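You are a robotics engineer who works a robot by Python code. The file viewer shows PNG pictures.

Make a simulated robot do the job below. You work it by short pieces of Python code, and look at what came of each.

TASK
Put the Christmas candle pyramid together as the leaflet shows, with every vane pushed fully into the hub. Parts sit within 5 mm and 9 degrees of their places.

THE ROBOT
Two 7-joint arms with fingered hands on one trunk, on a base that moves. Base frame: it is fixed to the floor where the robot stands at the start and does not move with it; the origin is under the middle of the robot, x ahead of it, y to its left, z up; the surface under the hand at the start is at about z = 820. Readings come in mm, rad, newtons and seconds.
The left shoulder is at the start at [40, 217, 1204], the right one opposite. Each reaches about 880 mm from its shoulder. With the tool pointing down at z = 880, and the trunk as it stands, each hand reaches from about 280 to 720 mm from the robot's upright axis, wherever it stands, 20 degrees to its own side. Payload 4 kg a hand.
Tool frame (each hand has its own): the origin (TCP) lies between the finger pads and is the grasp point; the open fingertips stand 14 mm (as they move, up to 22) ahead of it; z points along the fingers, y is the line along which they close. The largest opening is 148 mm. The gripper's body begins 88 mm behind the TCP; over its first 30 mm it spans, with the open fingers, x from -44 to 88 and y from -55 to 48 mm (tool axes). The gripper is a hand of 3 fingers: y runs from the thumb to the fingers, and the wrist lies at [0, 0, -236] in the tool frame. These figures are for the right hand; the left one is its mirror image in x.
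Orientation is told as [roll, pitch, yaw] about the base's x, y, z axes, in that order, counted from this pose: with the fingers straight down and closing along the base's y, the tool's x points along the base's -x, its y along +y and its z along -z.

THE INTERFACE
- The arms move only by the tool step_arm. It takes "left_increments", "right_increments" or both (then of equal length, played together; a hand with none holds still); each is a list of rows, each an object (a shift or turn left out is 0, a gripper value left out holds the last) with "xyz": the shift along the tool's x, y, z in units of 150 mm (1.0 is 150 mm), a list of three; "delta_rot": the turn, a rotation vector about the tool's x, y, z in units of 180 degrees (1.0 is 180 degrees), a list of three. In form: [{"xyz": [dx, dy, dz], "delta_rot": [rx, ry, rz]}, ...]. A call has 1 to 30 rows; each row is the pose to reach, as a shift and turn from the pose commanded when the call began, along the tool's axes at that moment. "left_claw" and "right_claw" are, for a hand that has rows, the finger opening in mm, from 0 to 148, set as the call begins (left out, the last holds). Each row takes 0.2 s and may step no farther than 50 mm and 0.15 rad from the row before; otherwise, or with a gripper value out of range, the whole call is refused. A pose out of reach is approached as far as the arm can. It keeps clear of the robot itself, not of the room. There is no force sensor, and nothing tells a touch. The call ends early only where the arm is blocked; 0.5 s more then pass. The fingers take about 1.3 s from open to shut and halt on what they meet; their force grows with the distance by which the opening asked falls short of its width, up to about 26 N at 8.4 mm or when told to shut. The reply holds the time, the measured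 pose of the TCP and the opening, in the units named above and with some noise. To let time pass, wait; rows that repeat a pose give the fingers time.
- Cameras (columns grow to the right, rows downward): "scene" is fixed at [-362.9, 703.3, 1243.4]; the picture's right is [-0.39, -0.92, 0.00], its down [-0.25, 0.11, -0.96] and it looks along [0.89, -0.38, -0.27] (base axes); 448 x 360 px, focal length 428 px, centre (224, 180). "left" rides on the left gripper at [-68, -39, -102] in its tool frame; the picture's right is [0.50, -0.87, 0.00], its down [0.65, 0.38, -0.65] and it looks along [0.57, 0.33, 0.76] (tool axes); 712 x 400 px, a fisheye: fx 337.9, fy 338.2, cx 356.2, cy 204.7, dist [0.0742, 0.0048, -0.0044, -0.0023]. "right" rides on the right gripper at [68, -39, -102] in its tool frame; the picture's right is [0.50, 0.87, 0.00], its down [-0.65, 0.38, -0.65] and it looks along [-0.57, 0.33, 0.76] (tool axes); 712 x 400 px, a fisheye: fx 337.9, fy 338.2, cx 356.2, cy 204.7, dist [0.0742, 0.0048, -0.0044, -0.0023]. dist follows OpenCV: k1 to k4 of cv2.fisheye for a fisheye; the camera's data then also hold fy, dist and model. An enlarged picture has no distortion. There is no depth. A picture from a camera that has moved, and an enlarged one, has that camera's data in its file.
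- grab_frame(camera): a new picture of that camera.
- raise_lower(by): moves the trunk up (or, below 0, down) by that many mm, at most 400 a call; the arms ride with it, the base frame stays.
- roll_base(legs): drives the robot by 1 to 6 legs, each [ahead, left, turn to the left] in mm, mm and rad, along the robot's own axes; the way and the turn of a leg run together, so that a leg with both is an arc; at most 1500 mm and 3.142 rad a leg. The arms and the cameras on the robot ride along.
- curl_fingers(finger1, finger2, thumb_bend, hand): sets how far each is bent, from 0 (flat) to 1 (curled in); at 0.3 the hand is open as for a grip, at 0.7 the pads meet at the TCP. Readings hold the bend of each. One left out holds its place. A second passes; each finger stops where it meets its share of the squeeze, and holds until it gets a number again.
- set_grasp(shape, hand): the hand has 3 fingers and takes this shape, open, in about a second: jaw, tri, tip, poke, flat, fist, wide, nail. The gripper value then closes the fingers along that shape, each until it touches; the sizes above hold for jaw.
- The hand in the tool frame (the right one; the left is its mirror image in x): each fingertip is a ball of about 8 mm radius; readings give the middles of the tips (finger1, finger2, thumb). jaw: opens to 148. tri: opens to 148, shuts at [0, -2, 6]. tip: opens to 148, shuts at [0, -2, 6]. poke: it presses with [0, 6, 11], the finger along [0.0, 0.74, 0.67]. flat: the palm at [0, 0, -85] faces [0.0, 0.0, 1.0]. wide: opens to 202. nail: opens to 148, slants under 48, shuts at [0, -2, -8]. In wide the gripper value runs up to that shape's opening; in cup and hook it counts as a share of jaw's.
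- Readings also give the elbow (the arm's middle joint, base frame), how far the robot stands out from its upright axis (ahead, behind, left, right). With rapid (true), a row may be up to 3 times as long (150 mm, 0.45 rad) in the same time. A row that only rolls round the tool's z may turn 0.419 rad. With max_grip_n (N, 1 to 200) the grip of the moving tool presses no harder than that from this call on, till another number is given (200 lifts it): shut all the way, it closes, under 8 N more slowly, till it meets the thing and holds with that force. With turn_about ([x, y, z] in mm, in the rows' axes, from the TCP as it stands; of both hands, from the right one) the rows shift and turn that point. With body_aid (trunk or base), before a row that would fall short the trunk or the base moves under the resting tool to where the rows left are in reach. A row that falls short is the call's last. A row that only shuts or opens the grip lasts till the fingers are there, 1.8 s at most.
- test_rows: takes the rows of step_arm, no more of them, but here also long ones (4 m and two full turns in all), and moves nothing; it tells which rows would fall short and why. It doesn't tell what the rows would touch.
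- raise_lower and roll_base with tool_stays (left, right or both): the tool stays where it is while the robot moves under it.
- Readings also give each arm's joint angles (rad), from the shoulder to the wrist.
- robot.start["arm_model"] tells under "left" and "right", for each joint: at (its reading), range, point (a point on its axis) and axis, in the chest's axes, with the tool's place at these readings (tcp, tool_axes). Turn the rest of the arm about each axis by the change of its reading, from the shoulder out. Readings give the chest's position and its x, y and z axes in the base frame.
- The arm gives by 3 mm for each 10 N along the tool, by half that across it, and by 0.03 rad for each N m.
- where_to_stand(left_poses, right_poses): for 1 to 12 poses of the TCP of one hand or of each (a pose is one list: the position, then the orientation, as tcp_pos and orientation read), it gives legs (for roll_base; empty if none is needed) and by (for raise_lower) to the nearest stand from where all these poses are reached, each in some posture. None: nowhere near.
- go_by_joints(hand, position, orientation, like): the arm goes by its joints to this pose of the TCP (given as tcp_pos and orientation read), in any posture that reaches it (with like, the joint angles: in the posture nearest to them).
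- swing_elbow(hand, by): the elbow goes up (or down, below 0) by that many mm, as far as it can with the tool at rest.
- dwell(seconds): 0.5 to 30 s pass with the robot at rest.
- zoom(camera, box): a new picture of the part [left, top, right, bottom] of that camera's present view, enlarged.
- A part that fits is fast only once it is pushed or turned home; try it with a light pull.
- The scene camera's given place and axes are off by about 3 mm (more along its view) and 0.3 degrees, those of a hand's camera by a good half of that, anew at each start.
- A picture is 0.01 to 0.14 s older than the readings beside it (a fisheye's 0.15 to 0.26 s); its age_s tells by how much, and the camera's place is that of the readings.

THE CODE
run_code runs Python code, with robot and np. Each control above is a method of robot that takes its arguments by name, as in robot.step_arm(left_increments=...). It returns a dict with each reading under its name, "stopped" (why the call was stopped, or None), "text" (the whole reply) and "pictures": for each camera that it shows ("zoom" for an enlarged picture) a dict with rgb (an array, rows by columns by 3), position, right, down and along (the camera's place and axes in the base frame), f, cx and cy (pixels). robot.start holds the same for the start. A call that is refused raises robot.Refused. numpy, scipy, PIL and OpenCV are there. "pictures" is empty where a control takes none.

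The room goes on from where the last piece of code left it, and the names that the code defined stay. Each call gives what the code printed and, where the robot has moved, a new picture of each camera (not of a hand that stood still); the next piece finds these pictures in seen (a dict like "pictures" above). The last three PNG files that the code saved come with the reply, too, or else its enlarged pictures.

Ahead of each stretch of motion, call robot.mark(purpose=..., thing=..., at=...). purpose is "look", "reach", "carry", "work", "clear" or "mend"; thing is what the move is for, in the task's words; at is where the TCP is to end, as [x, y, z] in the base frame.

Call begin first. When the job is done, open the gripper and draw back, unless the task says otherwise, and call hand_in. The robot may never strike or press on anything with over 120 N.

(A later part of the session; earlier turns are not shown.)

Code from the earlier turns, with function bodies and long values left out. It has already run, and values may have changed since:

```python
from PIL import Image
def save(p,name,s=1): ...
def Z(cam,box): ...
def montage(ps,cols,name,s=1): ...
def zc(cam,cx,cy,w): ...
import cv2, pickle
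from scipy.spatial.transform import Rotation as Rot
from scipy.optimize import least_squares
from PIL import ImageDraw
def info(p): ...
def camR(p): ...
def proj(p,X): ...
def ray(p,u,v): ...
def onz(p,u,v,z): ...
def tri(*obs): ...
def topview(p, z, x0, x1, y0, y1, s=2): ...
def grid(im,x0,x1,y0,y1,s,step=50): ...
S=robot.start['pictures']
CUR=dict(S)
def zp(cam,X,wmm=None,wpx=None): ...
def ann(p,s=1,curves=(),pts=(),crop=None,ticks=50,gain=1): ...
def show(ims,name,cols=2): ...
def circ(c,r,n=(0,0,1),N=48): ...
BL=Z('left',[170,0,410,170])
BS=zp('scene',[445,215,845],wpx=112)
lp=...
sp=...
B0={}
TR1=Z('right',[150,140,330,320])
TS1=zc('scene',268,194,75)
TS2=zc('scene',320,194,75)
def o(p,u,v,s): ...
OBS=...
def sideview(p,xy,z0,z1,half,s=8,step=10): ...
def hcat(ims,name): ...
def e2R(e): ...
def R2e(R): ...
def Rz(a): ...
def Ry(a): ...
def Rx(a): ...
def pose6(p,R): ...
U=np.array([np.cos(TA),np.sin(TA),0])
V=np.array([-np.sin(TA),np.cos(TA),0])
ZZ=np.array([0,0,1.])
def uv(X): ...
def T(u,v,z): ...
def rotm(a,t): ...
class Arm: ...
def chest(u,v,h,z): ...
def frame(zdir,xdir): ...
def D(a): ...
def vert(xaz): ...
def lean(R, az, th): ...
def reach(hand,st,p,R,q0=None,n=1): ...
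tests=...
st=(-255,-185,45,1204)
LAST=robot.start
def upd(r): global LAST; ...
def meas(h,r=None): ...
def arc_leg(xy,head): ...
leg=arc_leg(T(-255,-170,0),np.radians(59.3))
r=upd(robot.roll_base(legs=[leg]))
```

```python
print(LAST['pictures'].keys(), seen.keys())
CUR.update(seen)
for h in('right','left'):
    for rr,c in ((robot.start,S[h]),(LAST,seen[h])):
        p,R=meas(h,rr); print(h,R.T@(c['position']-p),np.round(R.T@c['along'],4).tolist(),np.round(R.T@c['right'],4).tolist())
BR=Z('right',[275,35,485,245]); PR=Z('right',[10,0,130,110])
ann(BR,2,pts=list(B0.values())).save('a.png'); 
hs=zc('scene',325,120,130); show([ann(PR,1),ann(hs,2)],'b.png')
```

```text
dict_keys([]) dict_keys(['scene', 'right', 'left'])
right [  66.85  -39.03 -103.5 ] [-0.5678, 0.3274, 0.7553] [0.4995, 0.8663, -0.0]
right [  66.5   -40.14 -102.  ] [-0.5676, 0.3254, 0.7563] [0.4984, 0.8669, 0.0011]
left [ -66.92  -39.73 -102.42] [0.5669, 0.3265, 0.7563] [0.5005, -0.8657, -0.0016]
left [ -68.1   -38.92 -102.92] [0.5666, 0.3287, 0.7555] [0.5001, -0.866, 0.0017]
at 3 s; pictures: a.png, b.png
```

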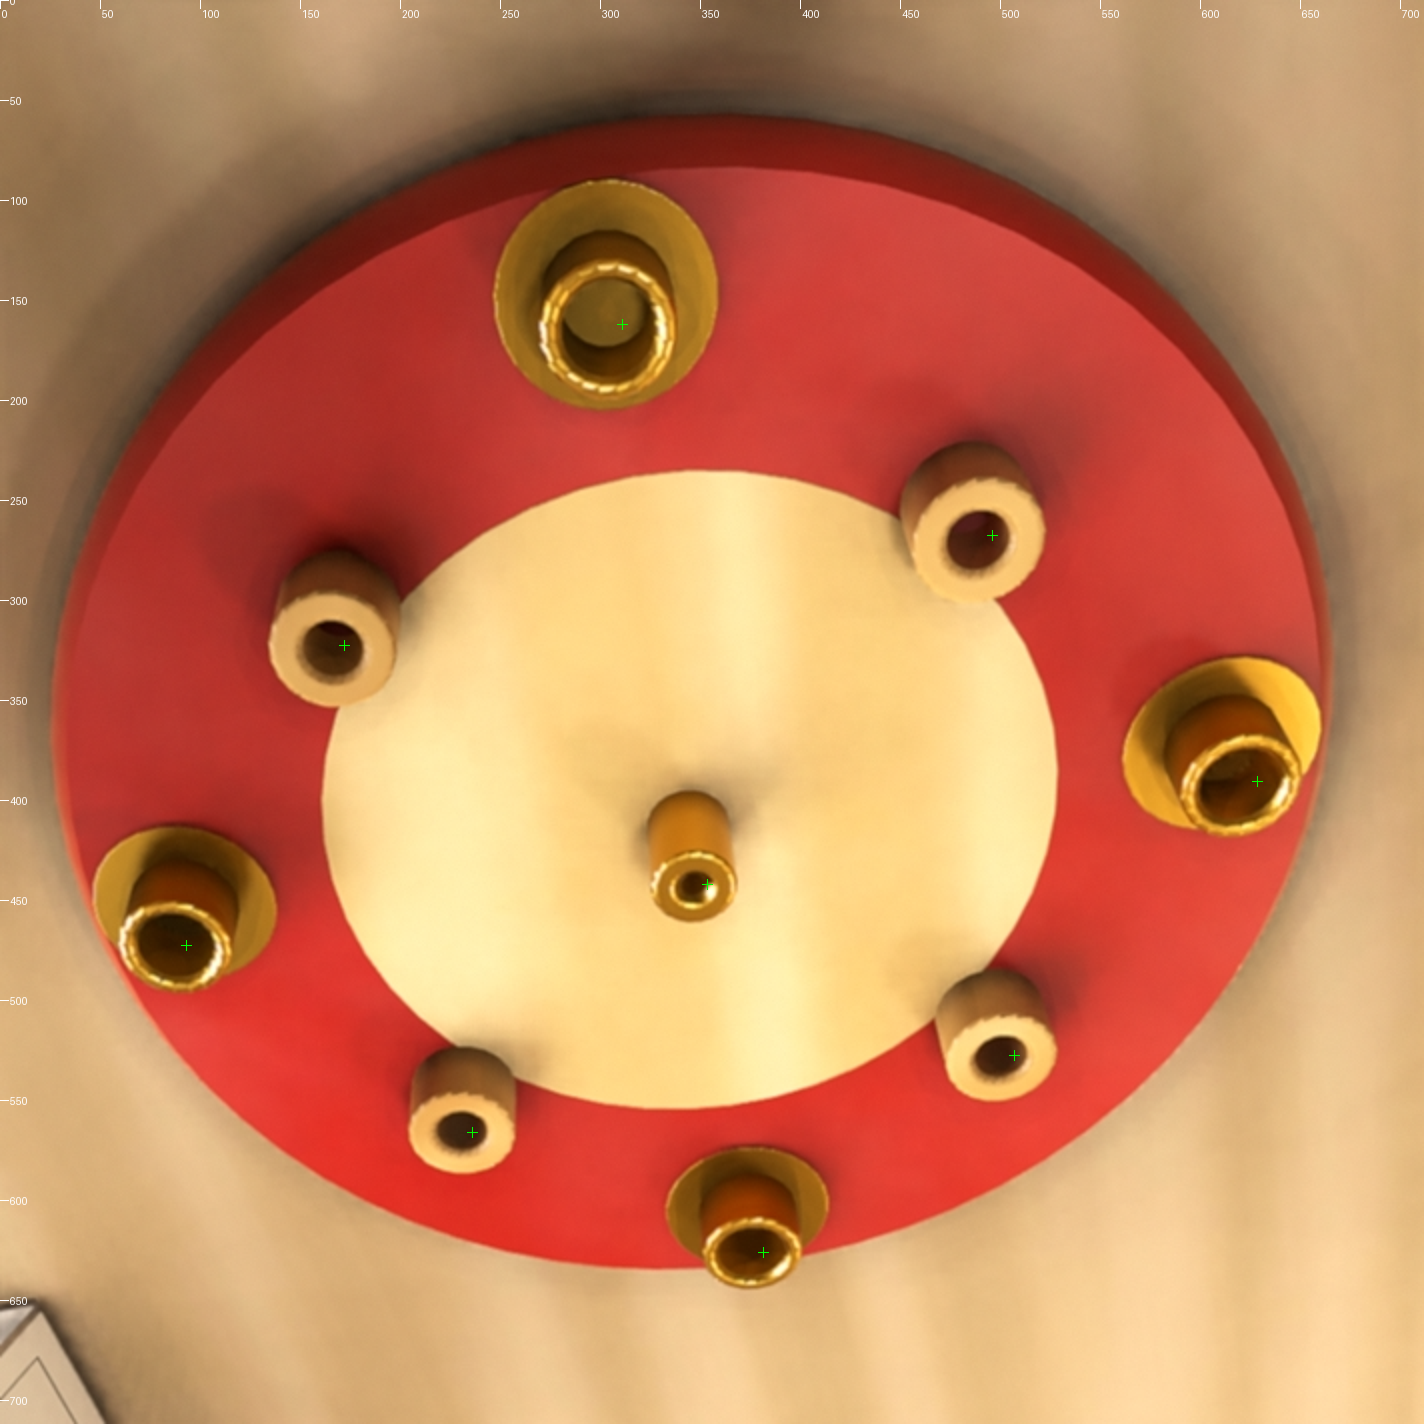

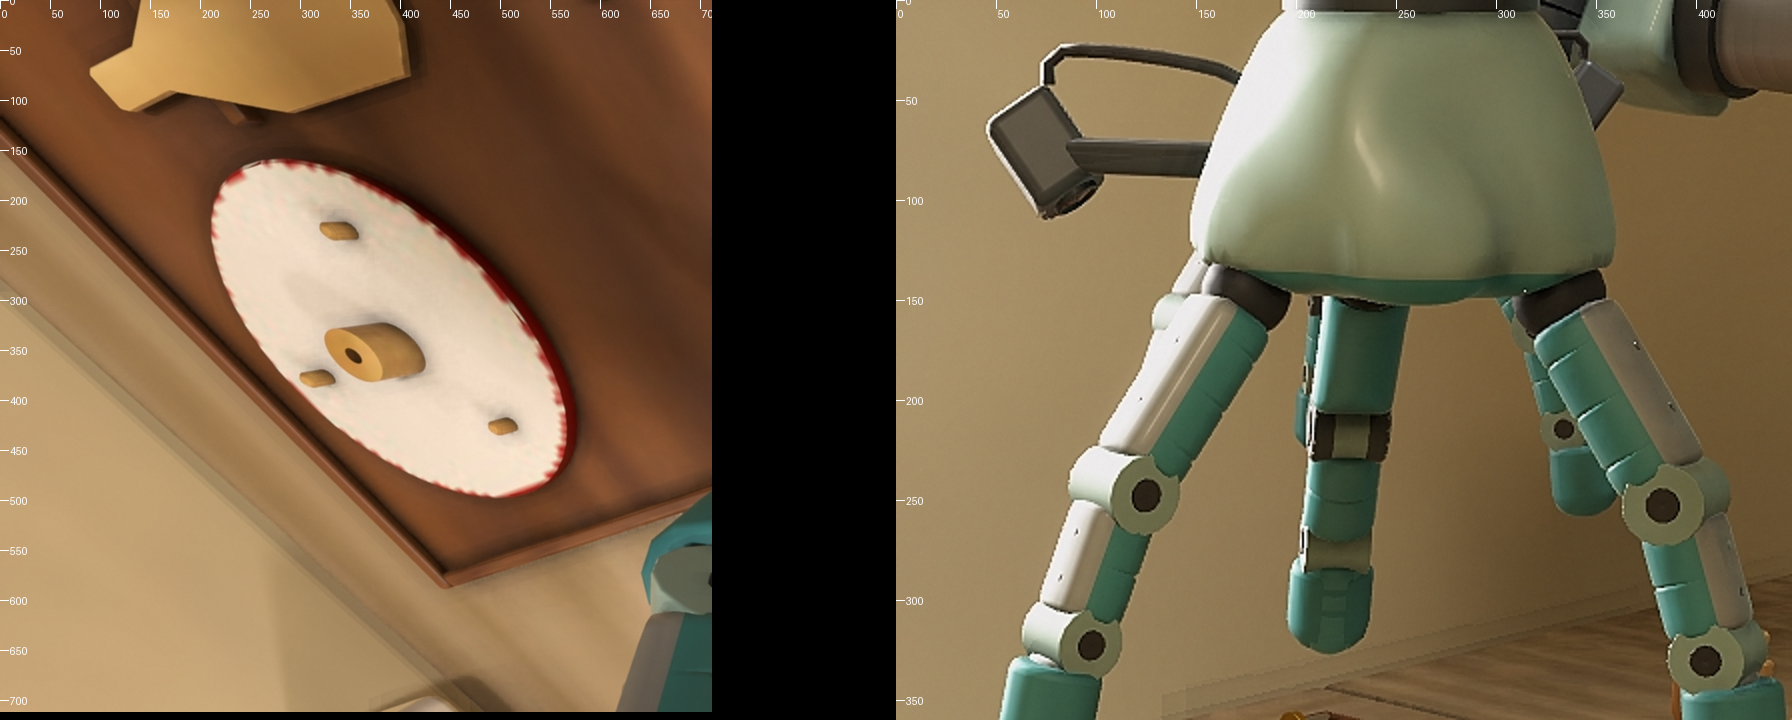

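```python
from scipy.spatial.transform import Slerp
def mount(h):
    sx=1 if h=='right' else -1
    al=np.array([-0.5672*sx,0.3275,0.7557]);al/=np.linalg.norm(al); rt=np.array([0.5,0.866025*sx,0]); rt-=al*(rt@al); rt/=np.linalg.norm(rt)
    return np.array([67.6*sx,-39.0,-102.4]),np.array([rt,np.cross(al,rt),al])
def orth(M):
    u,s,vt=np.linalg.svd(M); return u@vt
def toolpose(pic,h='right'):
    t,M=mount(h); R=orth(camR(pic)).T@M; return np.array(pic['position'])-R@t,R
def true(h='right'):
    pic=robot.grab_frame(camera=h)['pictures'][h]; CUR[h]=pic; return toolpose(pic,h)
CMD={h:true(h) for h in('right','left')}
MLOG=[]
def plan(h,wps,win=0.5,w=0.68,start=None):
    p,R=start or CMD[h]; ts=[0];ps=[p];Rs=[R]
    for wp in wps:
        q,Q,v=wp[0],wp[1],wp[2]
        if Q is None: Q=Rs[-1]
        ang=np.linalg.norm(Rot.from_matrix(Q@Rs[-1].T).as_rotvec())
        ts.append(ts[-1]+max(np.linalg.norm(q-ps[-1])/v,ang/(wp[3] if len(wp)>3 else w),1e-3)); ps.append(np.array(q,float)); Rs.append(Q)
    n=int(np.ceil((ts[-1]+win)/0.2-1e-6)); k=(n*0.2-win)/ts[-1]; ts=np.array(ts)*k
    sl=Slerp(ts,Rot.from_matrix(np.array(Rs))); ps=np.array(ps); out=[]
    for i in range(1,n+1):
        tt=np.clip(np.linspace(i*0.2-win,i*0.2,21),0,ts[-1])
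        out.append((np.array([np.interp(tt,ts,ps[:,j]).mean() for j in range(3)]),sl(tt).mean().as_matrix()))
    out[-1]=(ps[-1],Rs[-1]); return out
def torows(poses,start):
    p0,R0_=start
    return [dict(xyz=(R0_.T@(p-p0)/150).tolist(),delta_rot=(Rot.from_matrix(R0_.T@R).as_rotvec()/np.pi).tolist()) for p,R in poses]
def test(h,poses):
    idx=np.unique(np.linspace(0,len(poses)-1,min(30,len(poses))).round().astype(int))
    r=robot.test_rows(**{h+'_increments':torows([poses[i] for i in idx],CMD[h])}); print(len(poses),'rows:',r['text']); return r
def status(h='right'):
    p,R=true(h); pc,Rc=CMD[h]; pm,Rm=meas(h)
    MLOG.append((h,Rm.T@(CUR[h]['position']-pm),Rm.T@camR(CUR[h]).T))
    print(f"t={LAST['time']} {h} uv={uv(p)} z={p[2]:.1f} err={p-pc} rot={np.degrees(Rot.from_matrix(R@Rc.T).as_rotvec())} w={LAST[h+'_width']} bend={LAST[h+'_bend']} q={LAST[h+'_joint angles']} elbow={uv(LAST[h+'_elbow']).round()},{LAST[h+'_elbow'][2]} chest={LAST['chest position'][2]} stopped={LAST['stopped']}")
def run(h,poses,claw=None,quiet=False,**kw):
    for i in range(0,len(poses),30):
        ch=poses[i:i+30]; a={h+'_increments':torows(ch,CMD[h]),**kw}
        if claw is not None and i==0: a[h+'_claw']=claw
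        r=upd(robot.step_arm(**a))
        if r['stopped']:
            print('STOPPED',r['text']); CMD[h]=true(h); return r
        CMD[h]=ch[-1]
    if not quiet: status(h)
    return r
def mark(purpose,thing,at): robot.mark(purpose=purpose,thing=thing,at=[float(x) for x in at])
Rs=vert(90); ph=T(543.5,-361,925)
path=plan('right',[(T(330,-180,1060),vert(180),230),(ph+[0,0,50],Rs,230),(ph,Rs,120)])
test('right',path)
```

```text
22 rows: every row is in reach
right fingertips at the last pose, as now bent (base frame): [[931.0, -63.0, 920.0], [966.0, -201.0, 919.0], [830.0, -162.0, 920.0]]
at 3 s; pictures: scene
```

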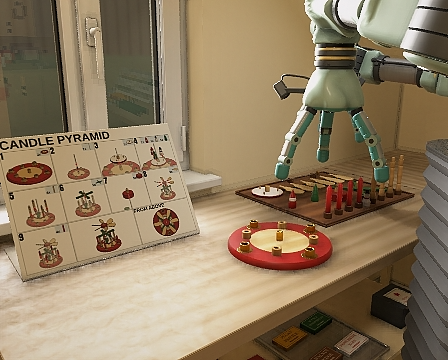

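```python
mark('reach','shaft',T(543.5,-361,848))
r=run('right',path,claw=28); print(r['text'])
```

```text
t=8.7 right uv=[ 542.63 -361.55] z=925.6 err=[-0.71 -0.75  0.56] rot=[0.18 0.18 0.03] w=27.7 bend=[0.62, 0.62, 0.62] q=[1.243, 1.225, -1.14, 0.778, -2.347, 1.913, 2.845] elbow=[ 266. -425.],1166.2 chest=1203.0 stopped=None
time: 8.7
left_tcp_pos: [181.7, 289.9, 1083.5]
left_orientation: [0.0, 0.0, 1.044]
left_width: 147.8
left_shape: jaw
left_bend: [0.3, 0.3, 0.3]
left_fingertips: [[-70.9, 40.6, 6.1], [70.5, 41.5, 5.6], [0.0, -82.1, 6.4]]
left_joint angles: [1.792, 0.628, -1.47, 1.981, -2.039, 2.114, -0.915]
left_elbow: [-89.3, 350.0, 1275.8]
right_tcp_pos: [910.1, -140.9, 926.3]
right_orientation: [0.0, 0.003, -1.318]
right_width: 27.7
right_shape: jaw
right_bend: [0.62, 0.62, 0.62]
right_fingertips: [[19.1, 10.7, 5.7], [-19.0, 10.8, 6.0], [-0.9, -22.1, 5.7]]
right_joint angles: [1.243, 1.225, -1.14, 0.778, -2.347, 1.913, 2.845]
right_elbow: [656.9, -271.2, 1166.2]
right joints allow a turn about the tool's z of: [0.175, -5.934]
trunk travel left (down, up): [-375.0, 131.0]
robot x, y, heading: [84.0, -151.5, 1.048]
stands out: [525.0, 276.0, 469.0, 768.0]
chest position: [91.5, -150.4, 1203.0]
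chest axes: [[0.5043, 0.8635, -0.0039], [-0.8635, 0.5043, 0.0017], [0.0034, 0.0026, 1.0]]
at 9 s; pictures: scene, right
```

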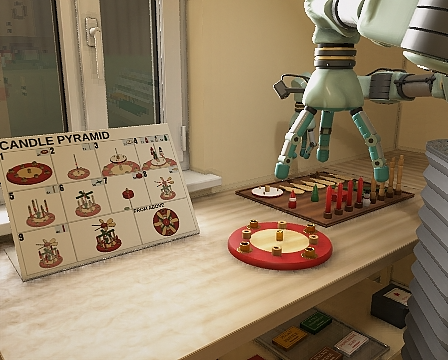

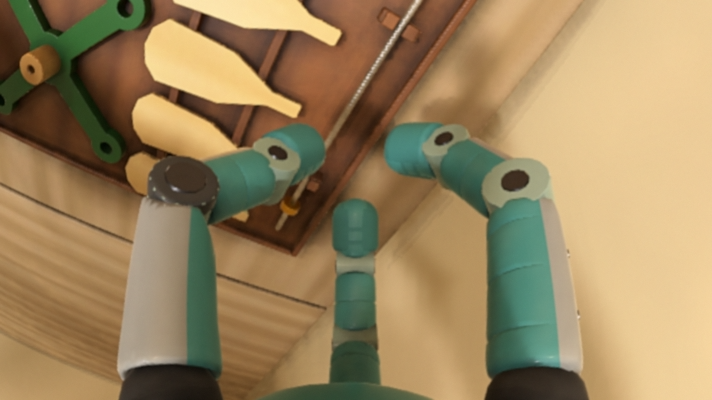

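```python
H1=CUR['right']
V1=Z('right',[130,0,370,240]); V2=Z('right',[0,0,190,190]); V3=Z('right',[240,110,400,270])
ann(V1,2).save('a.png'); show([ann(V2,1.3),ann(V3,1.3)],'b.png')
def toptab(p,z,u0,u1,v0,v1,s=4,step=10,lines=True):
    us=np.arange(u1,u0,-1/s); vs=np.arange(v1,v0,-1/s); VV,UU=np.meshgrid(vs,us)
    P=np.outer(UU.ravel()+304,U)+np.outer(VV.ravel(),V); P[:,2]=z
    q=proj(p,P).astype(np.float32)-0.5
    im=Image.fromarray(cv2.remap(p['rgb'],q[:,0].reshape(UU.shape),q[:,1].reshape(UU.shape),cv2.INTER_CUBIC)); d=ImageDraw.Draw(im,'RGBA')
    for u in range(int(np.ceil(u0/step)*step),int(u1)+1,step):
        d.line([(0,(u1-u)*s),(im.width if lines else 10,(u1-u)*s)],fill=(0,255,255,90)); d.text((2,(u1-u)*s),str(u),fill=(255,255,255))
    for v in range(int(np.ceil(v0/step)*step),int(v1)+1,step):
        d.line([((v1-v)*s,0),((v1-v)*s,im.height if lines else 10)],fill=(0,255,255,90)); d.text(((v1-v)*s+2,2),str(v),fill=(255,255,255))
    return im
toptab(V1,836.2,395,560,-470,-300,7).save('c.png')
```

```text
at 9 s; pictures: a.png, b.png, c.png
```

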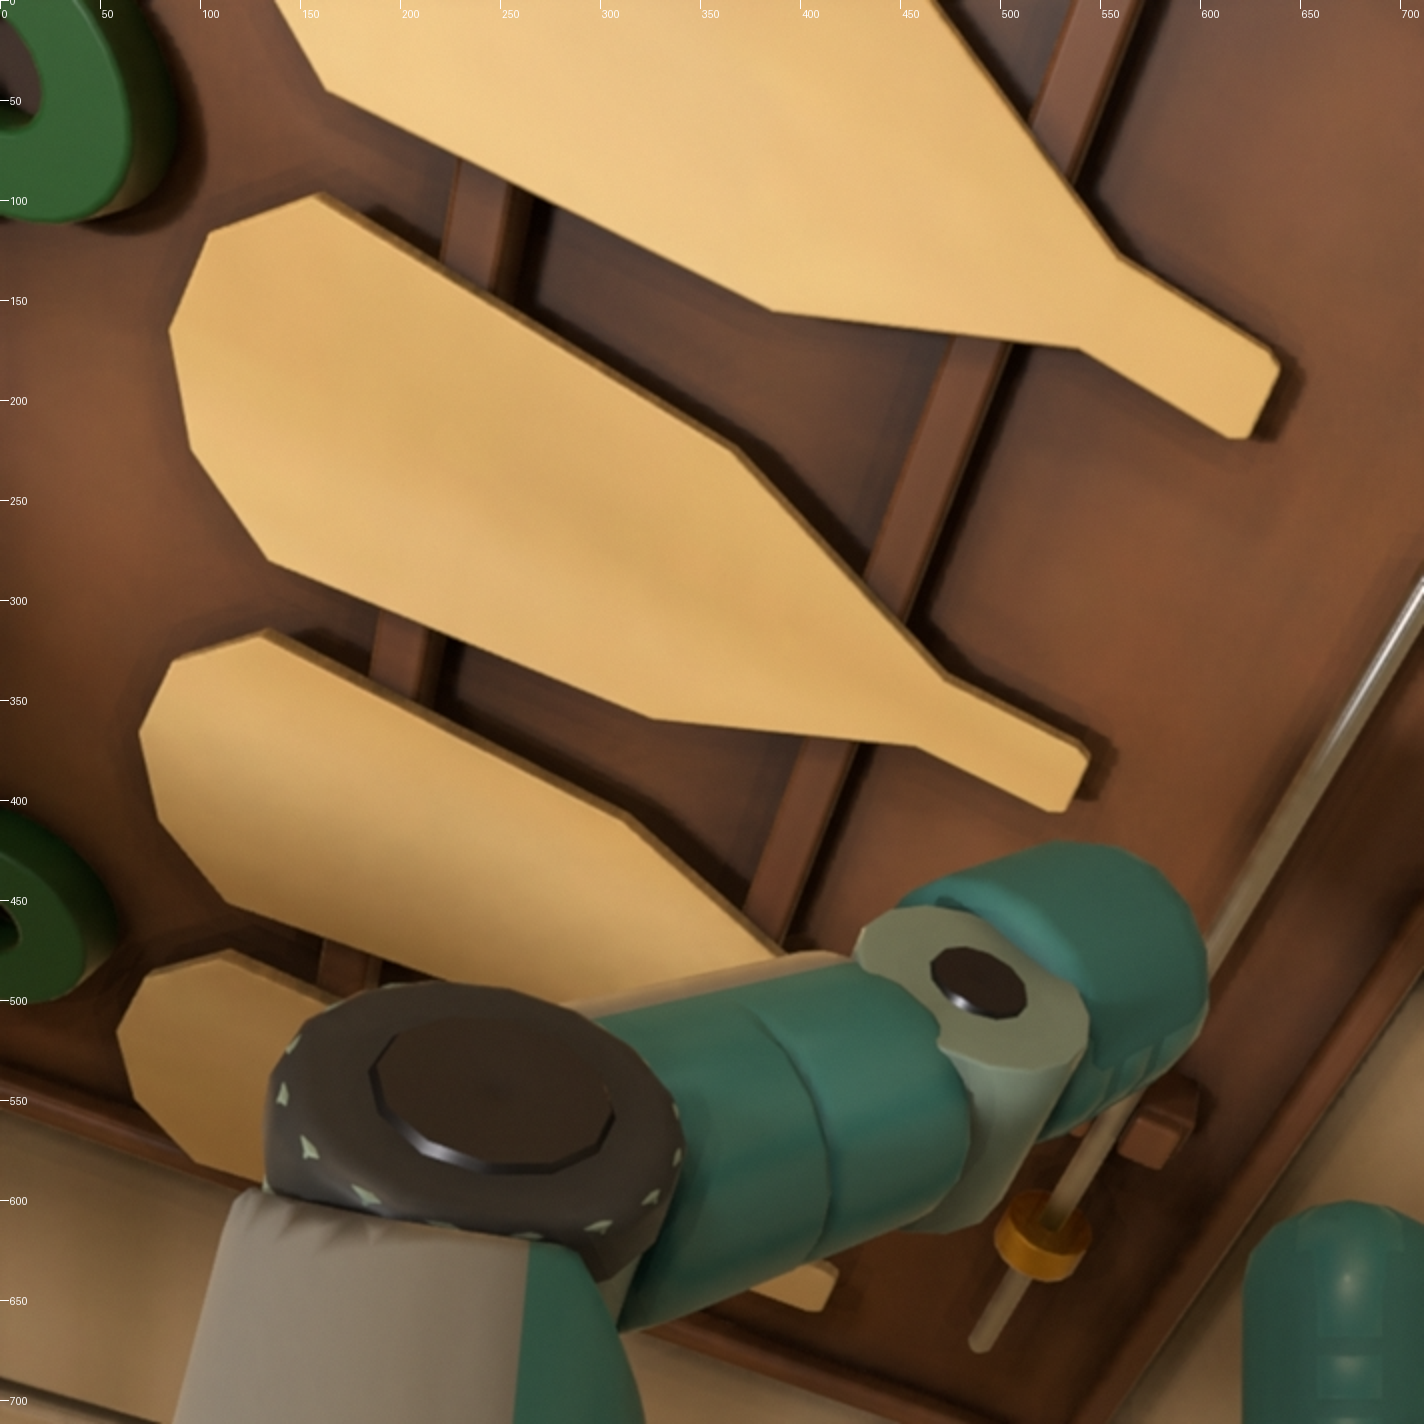

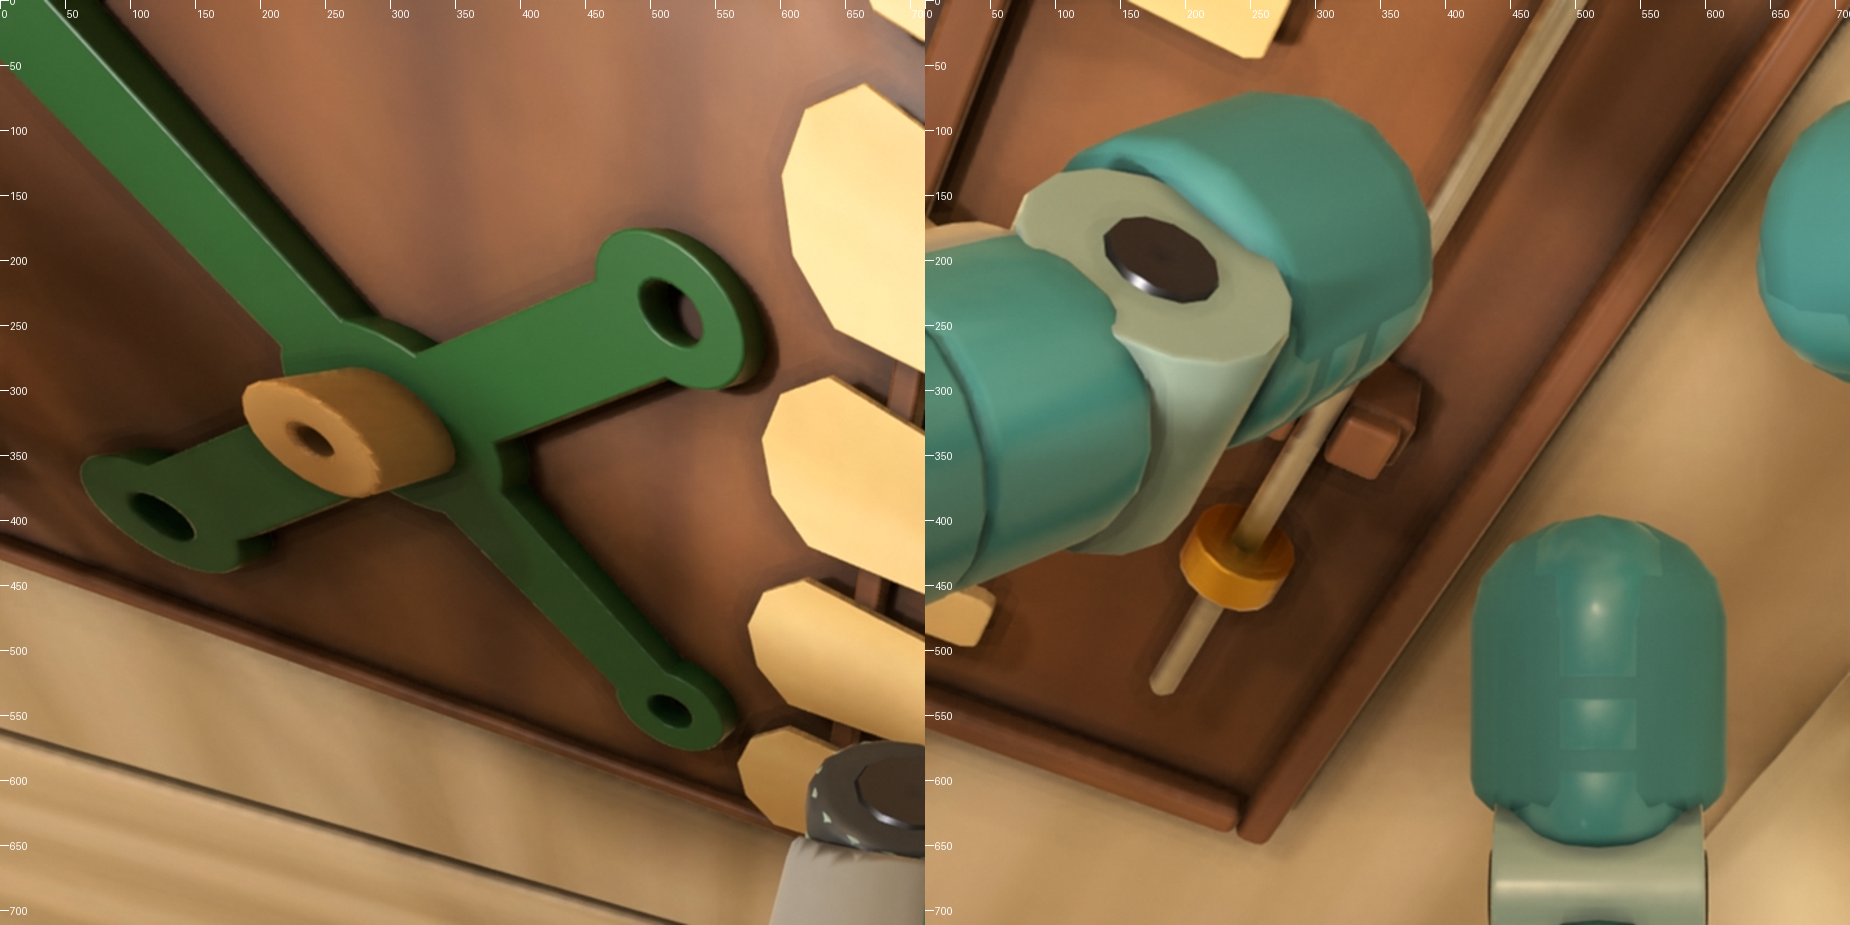

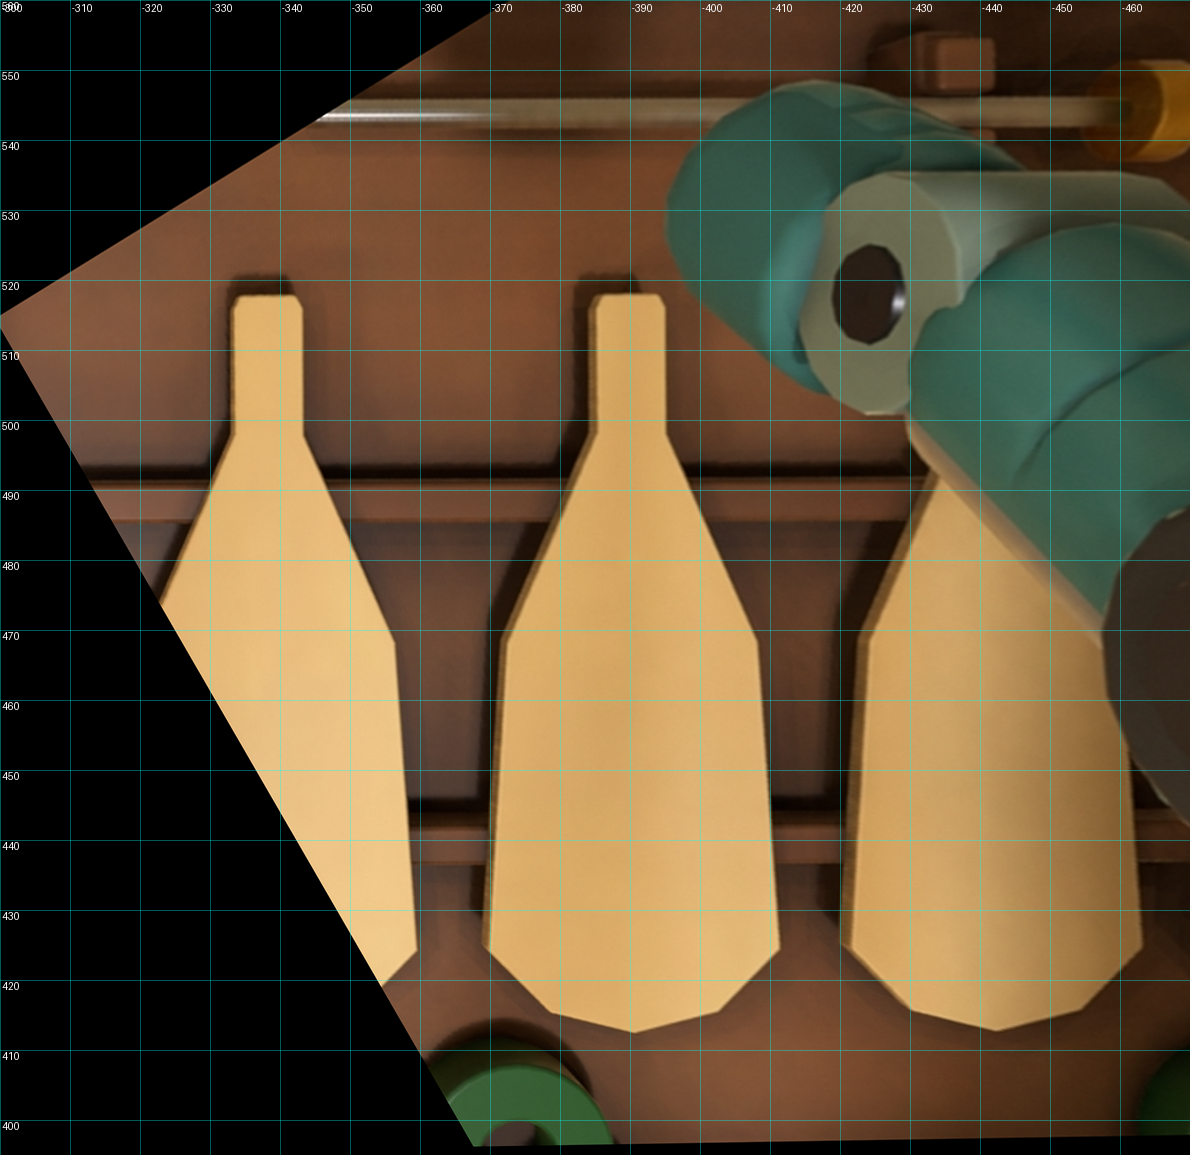

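```python
def tag(p):
    if np.linalg.norm(np.array(p['position'])-S['scene']['position'])<1: return 'scene'
    return p.get('cam','right')
BL['cam']='left'
CAL={k:np.zeros(6) for k in('scene','left','right')}
def cal(p,C_=None):
    if p.get('cal'): return p
    c=(C_ or CAL)[tag(p)]; M=orth(camR(p)); q=dict(p); q['position']=np.array(p['position'])+M.T@c[:3]
    M2=(M.T@Rot.from_rotvec(c[3:]).as_matrix()).T; q['right'],q['down'],q['along']=M2; q['cal']=True; return q
OB={k:list(v) for k,v in OBS.items() if not k.endswith('tab')}
rp=dict(c=(693,886),w0=(333,649),w1=(461,1133),w2=(1000,1058),w3=(978,540),b0=(175,946),b1=(752,1253),b2=(1241,785),b3=(607,329))
for k in lp: OB[k]=[o(BL,*lp[k],2),o(BS,*sp[k],3),o(BR,*rp[k],2)]
OB['shaftBot'].append(o(V1,979,1347,2)); OB['collar'].append(o(V1,1042,1235,2))
def o2(p,u,v,s,du=0): return (p,(u-du)/s,v/s)
OB['x_far_l'].append(o(V2,671,313,1.3)); OB['x_far_r'].append(o(V2,669,711,1.3))
OB['x_near_r']=[o(TR1,365,418,2),o(V2,162,517,1.3)]
OB['v3tab']=[o(TR1,805,1163,2),o(TS2,497,257,3),o(V1,1078,787,2)]
OB['v2tab']=[o(TR1,1003,1192,2),o(TS2,321,299,3),o(V1,1265,403,2)]
OB['v3cl']=[o(TR1,912,958,2),o(V1,316,197,2)]
OB['v3cr']=[o(TR1,733,934,2),o(V1,268,560,2)]
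OB['v4cl']=[o(TR1,691,920,2),o(V1,262,637,2)]
OB['v4cr']=[o(TR1,504,894,2),o(V1,227,903,2)]
OB['v3sr']=[o(TR1,741,1041,2),o(V1,652,718,2)]
OB['v3sl']=[o(TR1,889,1062,2),o(V1,731,450,2)]
OB['plate']=[o(TS1,661,397,3),o(PR,353.5,356,1)]
OB['pegA'].append(o(PR,491,424,1))
OB['pegB']=[o(TS1,529,403,3),o(PR,303,377,1)]
OB['pegC']=[o(TS1,847,436,3),o(PR,323,228,1)]
EXTRA=[]
def BA(verbose=True):
    global CAL,FP
    keys=list(OB); X0=np.array([tri(*OB[k])[0] for k in keys])
    def unpack(x): return {k:x[6*i:6*i+6]*[1,1,1,.001,.001,.001] for i,k in enumerate(('scene','left','right'))},x[18:].reshape(-1,3)
    def res(x,detail=False):
        Cc,X=unpack(x); r=[]; cache={}; det={}
        for i,k in enumerate(keys):
            for p,u,v in OB[k]:
                if id(p) not in cache: cache[id(p)]=cal(p,Cc)
                q=cache[id(p)]; e=proj(q,X[i])[0]-[u,v]; r+=list(e/0.7); det.setdefault(k,[]).append(np.linalg.norm(e).round(1))
        if detail: return det
        r+=list(x[0:6]/[2,2,4,4,4,4])+list(x[6:18]/np.tile([1.2,1.2,2,2.5,2.5,2.5],2))
        zs=np.array([X[keys.index(k)][2] for k in lp if k!='c']); r+=list((zs-zs.mean())/0.15)
        zs=np.array([X[keys.index(f'cand{i}')][2] for i in range(4)]); r+=list((zs-zs.mean())/0.15)
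        r.append((zs.mean()*0))
        for f in EXTRA: r+=list(f(Cc,dict(zip(keys,X))))
        return np.array(r)
    s=least_squares(res,np.r_[np.zeros(18),X0.ravel()],loss='soft_l1')
    CAL,X=unpack(s.x); FP=dict(zip(keys,X)); cov=np.linalg.inv(s.jac.T@s.jac); sd=np.sqrt(np.diag(cov))
    for i,k in enumerate(CAL): print(k,s.x[6*i:6*i+6],'sd',sd[6*i:6*i+6])
    if verbose:
        det=res(s.x,True)
        for k in keys: print(k,uv(FP[k]),FP[k][2].round(1),[float(a) for a in det[k]])
BA()
```

```text
scene [-2.1  -1.03  6.57  0.59  2.15  0.75] sd [1.6  1.59 2.49 1.12 1.07 1.19]
left [-0.66 -1.76 -1.35  1.34 -5.52  1.93] sd [1.06 1.23 1.19 2.59 2.88 2.04]
right [-0.06 -0.21 -1.01 -0.45 -3.08  1.41] sd [0.72 0.88 1.07 0.94 1.42 0.94]
cand0 [ 232.95 -139.12] 923.3 [0.0, 0.2]
cand1 [ 233.08 -185.95] 923.3 [0.0, 0.1]
cand2 [ 233.13 -232.94] 923.3 [0.3, 0.5]
cand3 [ 233.14 -279.75] 923.3 [0.1, 0.2]
santa [ 352.62 -124.6 ] 883.0 [0.3, 0.3]
snow [ 226.52 -307.43] 878.6 [0.1, 0.1]
hub [ 322.85 -294.45] 881.3 [0.5, 0.8]
post0 [ 232.93 -348.46] 955.9 [0.5, 1.1]
post1 [ 233.06 -395.27] 955.9 [0.2, 0.4]
post2 [ 232.88 -441.99] 956.1 [0.2, 0.4]
shaftTop [ 542.99 -273.65] 840.4 [0.1, 0.1]
shaftBot [ 542.58 -488.77] 840.4 [0.8, 1.9, 1.0]
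collar [ 542.12 -459.93] 840.4 [0.4, 0.6, 0.2]
pegA [ 479.74 -129.43] 843.4 [0.6, 1.0, 1.4]
x_far_l [ 392.45 -373.63] 836.0 [0.8, 2.7, 0.2]
x_far_r [ 392.27 -483.73] 835.9 [0.4, 0.3, 0.2]
traycorner [570.49 -84.7 ] 831.3 [0.9, 0.9]
c [182.7   97.24] 860.3 [0.3, 0.1, 0.3]
w0 [233.22  38.13] 854.4 [0.3, 0.5, 0.5]
w1 [241.99 147.88] 854.4 [0.1, 0.5, 0.0]
w2 [132.38 156.27] 854.3 [0.3, 0.2, 0.4]
w3 [123.61  46.64] 854.3 [0.2, 0.3, 0.1]
b0 [282.03  89.36] 854.3 [0.1, 0.2, 0.2]
b1 [190.55 196.41] 854.3 [0.1, 0.4, 0.1]
b2 [ 83.29 104.99] 854.3 [0.3, 0.3, 0.3]
b3 [174.89  -2.13] 854.3 [0.3, 0.5, 0.4]
x_near_r [ 282.54 -483.91] 835.9 [0.1, 0.0]
v3tab [ 517.23 -389.63] 836.5 [0.3, 0.3, 0.0]
v2tab [ 517.09 -337.61] 836.5 [0.2, 0.5, 0.2]
v3cl [ 423.22 -369.36] 835.8 [0.4, 0.2]
v3cr [ 423.46 -410.57] 837.1 [0.1, 0.1]
v4cl [ 423.23 -421.59] 835.6 [2.0, 0.4]
v4cr [ 423.43 -462.77] 836.7 [0.4, 0.2]
v3sr [ 467.17 -407.74] 836.5 [0.3, 0.1]
v3sl [ 467.08 -371.97] 836.0 [1.0, 0.3]
plate [ 497.13 -158.46] 853.1 [1.0, 0.5]
pegB [ 532.61 -159.5 ] 843.1 [0.3, 0.2]
pegC [ 479.95 -189.61] 843.8 [0.2, 0.1]
at 9 s; pictures: none, as the robot has not moved
```

```python
def aim(h,p,R=None):
    # commanded pose that should put the true tool at (p,R), given the present tracking error
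    pt,Rt=toolpose(CUR[h],h); pc,Rc=CMD[h]
    return np.array(p)-(pt-pc), (Rc if R is None else Rc@Rt.T@R)
def grip(h,claw,n=1,**kw):
    return run(h,[CMD[h]]*n,claw=claw,**kw)
tp,tR=aim('right',T(545.8,-363.5,846.3),vert(90))
run('right',plan('right',[(tp+[0,0,25],tR,120),(tp,tR,60)]))
q=Z('right',[260,60,460,260]); ann(cal(q),1.5,pts=[T(542.6,v,840.4) for v in(-320,-340,-363.5,-380,-400)]).save('a.png')
```

```text
t=10.5 right uv=[ 545.07 -362.99] z=847.0 err=[-1.53 -0.44  1.24] rot=[ 0.38  0.31 -0.09] w=27.7 bend=[0.62, 0.62, 0.62] q=[1.07, 1.133, -1.072, 0.611, -2.236, 1.703, 2.852] elbow=[ 268. -403.],1131.6 chest=1203.0 stopped=None
at 10 s; pictures: scene, right, a.png
```

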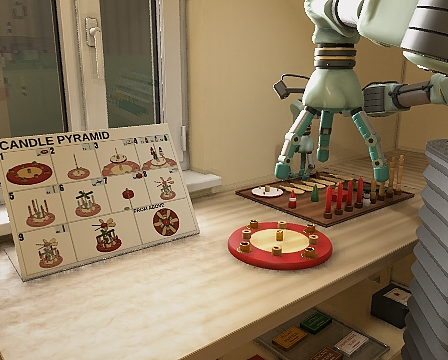

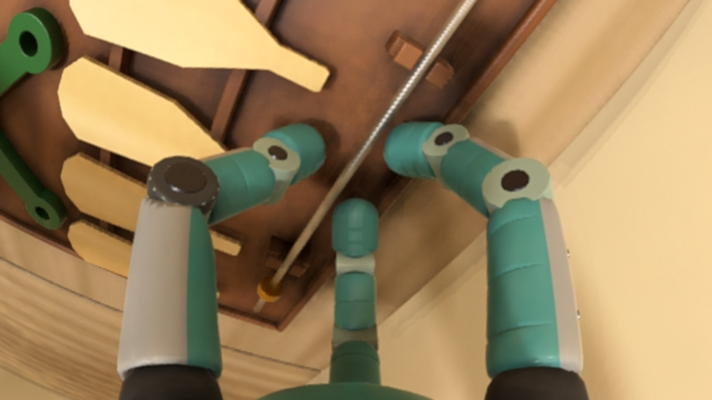

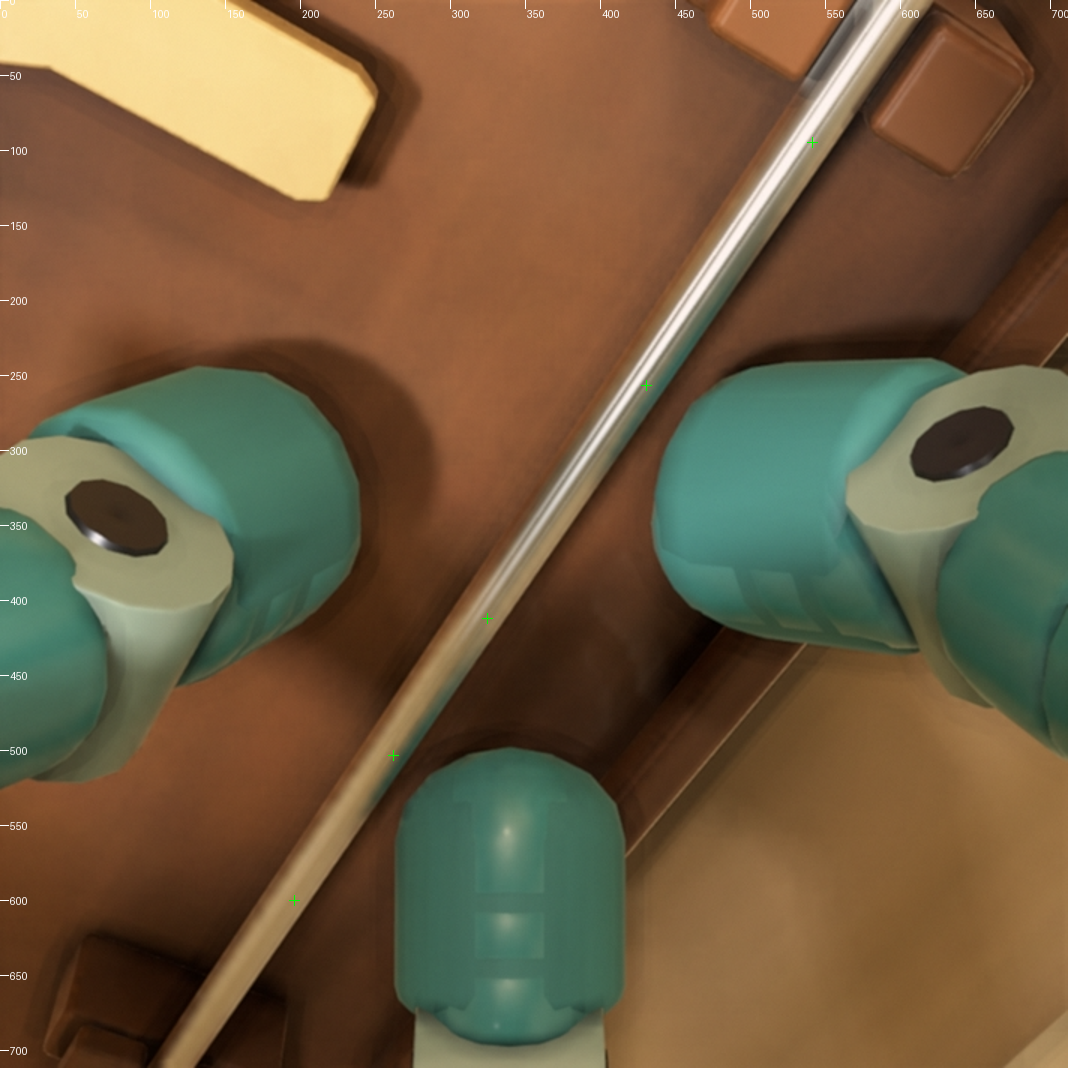

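```python
r=grip('right',0,max_grip_n=15); print(r['right_fingertips'])
q=Z('right',[260,60,460,260]); ann(cal(q),1.5,pts=[T(542.6,v,840.4) for v in(-320,-340,-363.5,-380,-400)]).save('a.png')
```

```text
t=11.9 right uv=[ 544.78 -363.22] z=846.8 err=[-1.76 -0.73  1.07] rot=[0.3  0.35 0.06] w=2.2 bend=[0.7, 0.7, 0.69] q=[1.07, 1.129, -1.073, 0.607, -2.238, 1.703, 2.85] elbow=[ 266. -400.],1130.3 chest=1203.0 stopped=None
[[6.7, 3.6, 4.6], [-6.1, 3.7, 5.6], [0.1, -11.1, 5.7]]
at 12 s; pictures: scene, right, a.png
```

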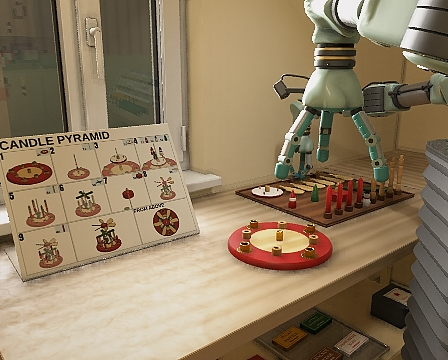

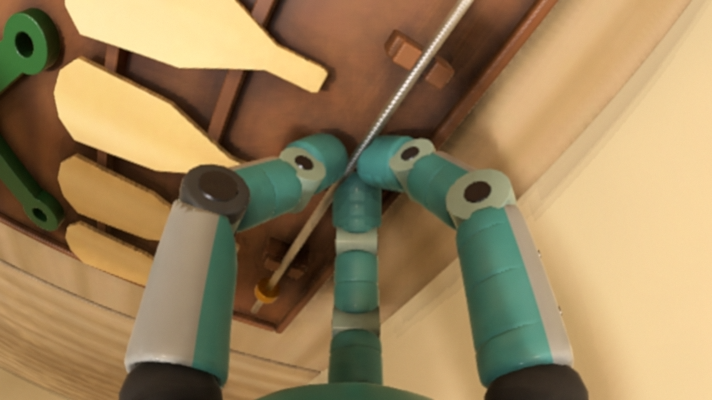

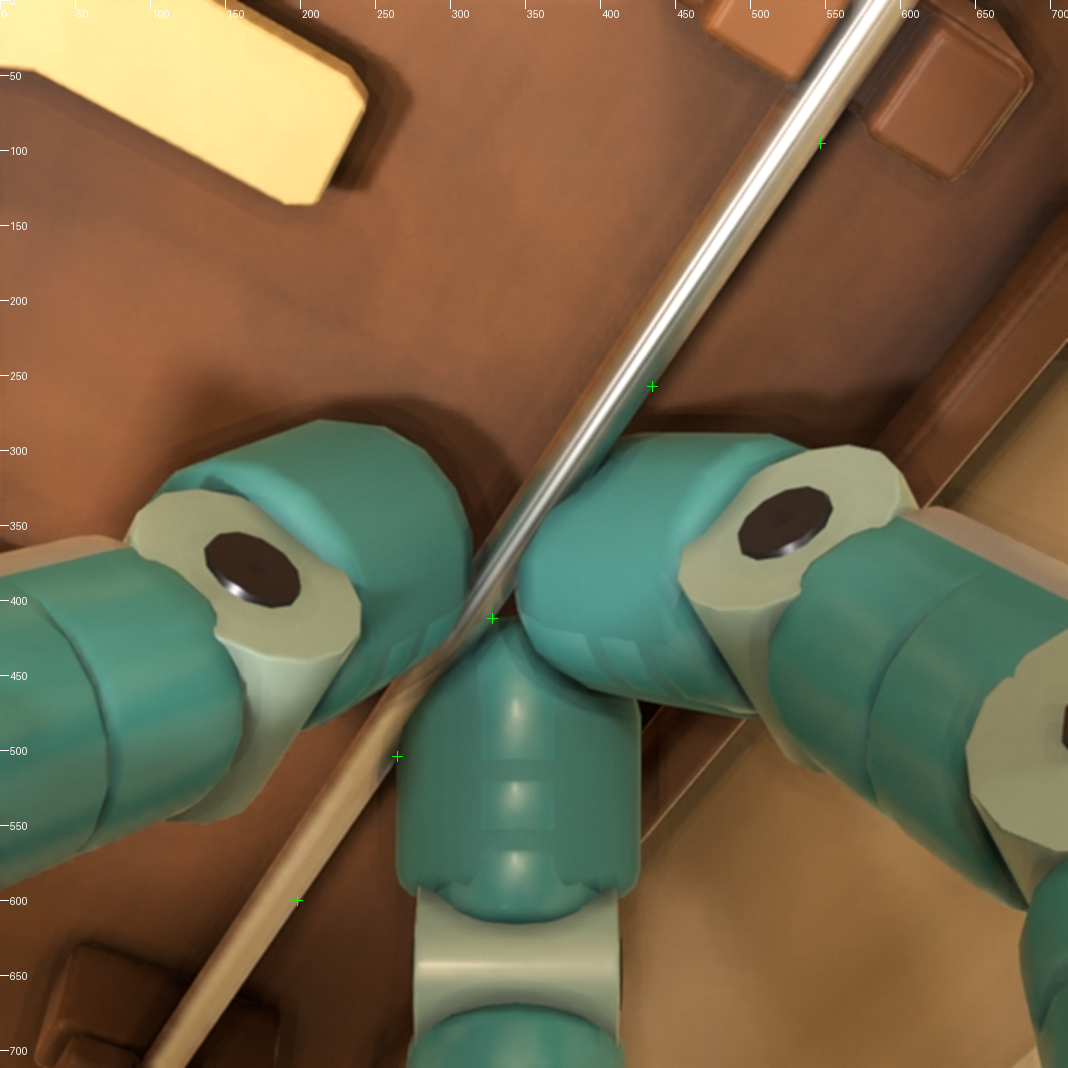

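```python
C=FP['c'].copy()
mark('carry','shaft',T(182.7,97.2,964))
p,R=CMD['right']
r=run('right',plan('right',[(p+[0,0,12],R,50),(p+[0,0,45],R,110)])); print(r['right_fingertips'])
pt,Rt=true()
q=cal(Z('right',[200,0,520,320])); ann(q,1.8,pts=[pt+Rt@[x,-3.7,6.4] for x in(-125.3,-96.5,-50,0,50,80)]).save('a.png')
```

```text
t=13.6 right uv=[ 545.5 -363.8] z=890.9 err=[-0.93 -1.12  0.18] rot=[0.31 0.34 0.06] w=2.6 bend=[0.71, 0.71, 0.69] q=[1.159, 1.192, -1.11, 0.714, -2.292, 1.815, 2.855] elbow=[ 268. -415.],1153.5 chest=1203.0 stopped=None
[[5.3, 3.6, 5.3], [-4.7, 4.2, 4.7], [-0.1, -10.4, 6.4]]
at 14 s; pictures: scene, right, a.png
```

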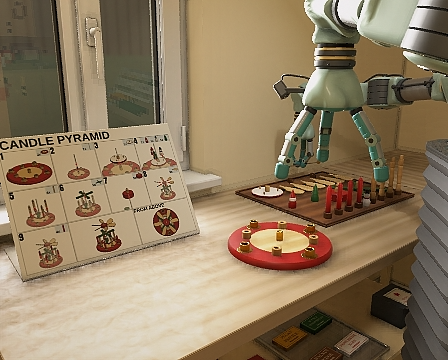

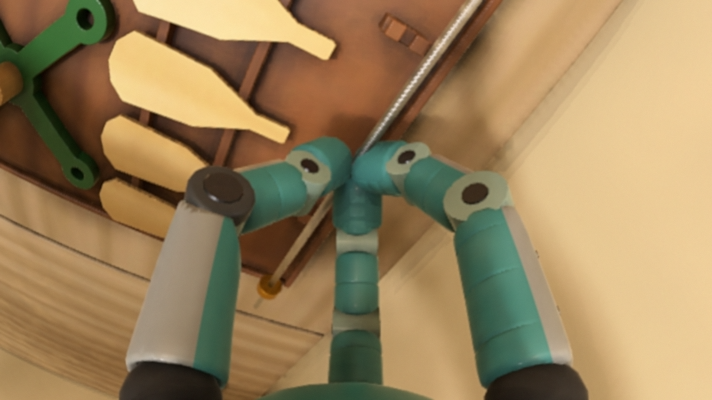

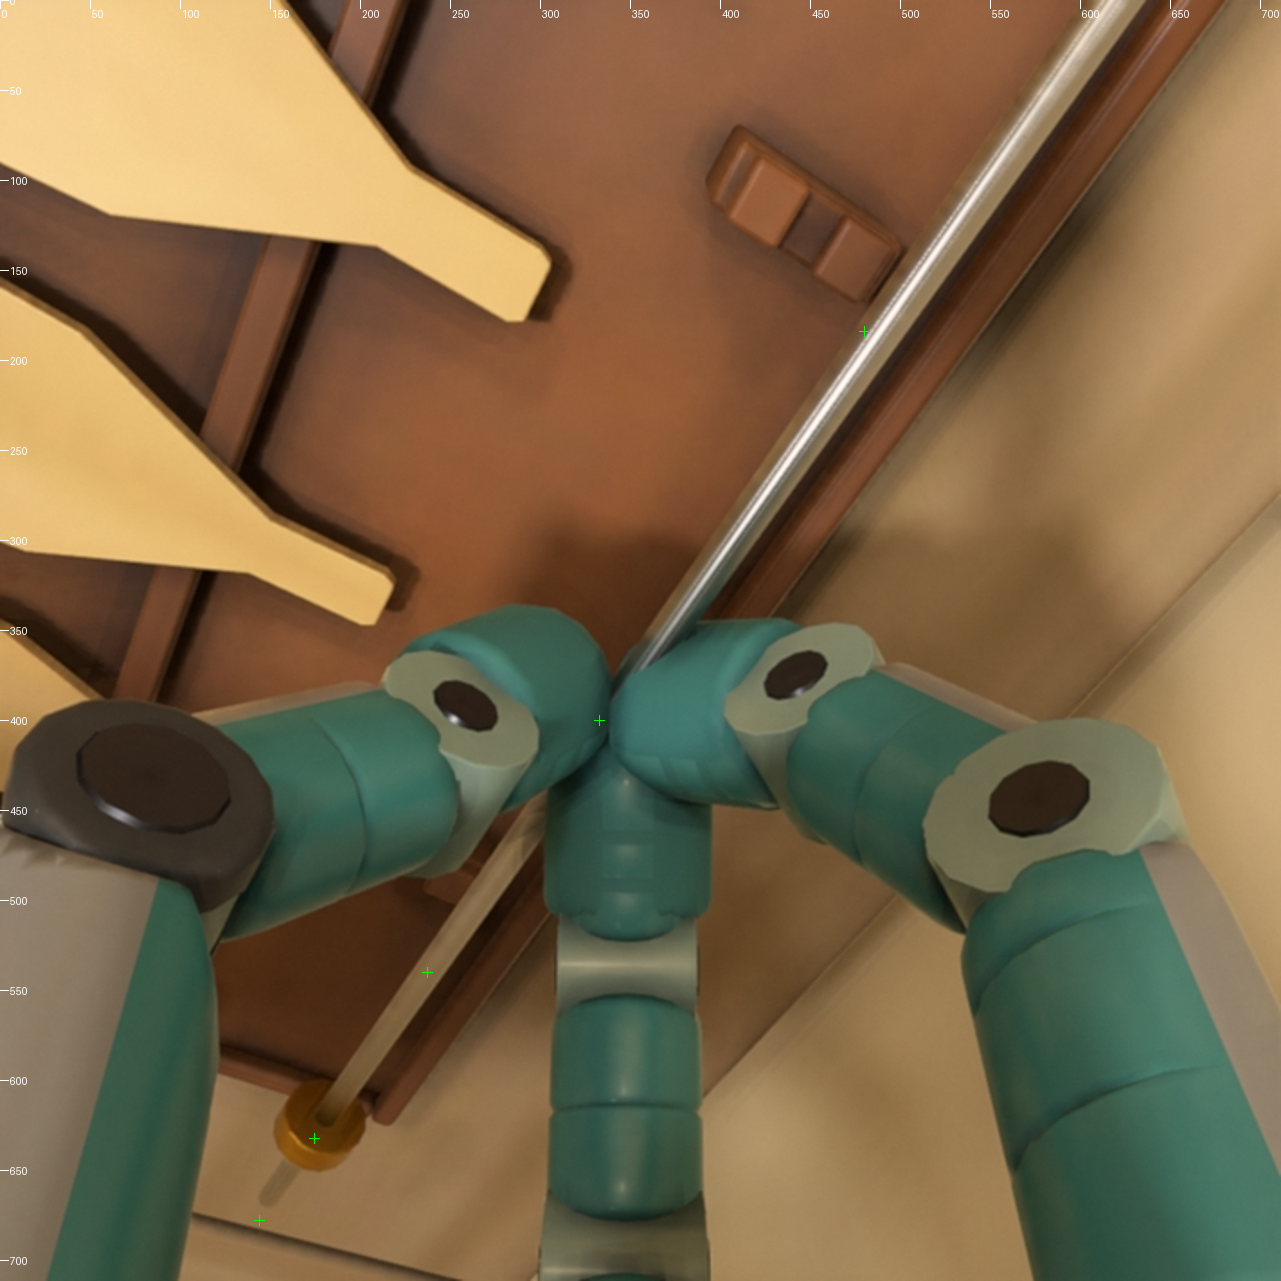

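```python
g=cal(zp('scene',pt,wpx=75)); ann(g,3,pts=[pt+Rt@[x,-3.7,6.4] for x in(-125.3,-96.5,-50,0,50,89.8)]).save('a.png')
q2=cal(Z('right',[310,110,410,210])); ann(q2,1.3,pts=[pt+Rt@np.array(f) for f in LAST['right_fingertips']]).save('b.png')
```

```text
at 14 s; pictures: a.png, b.png
```

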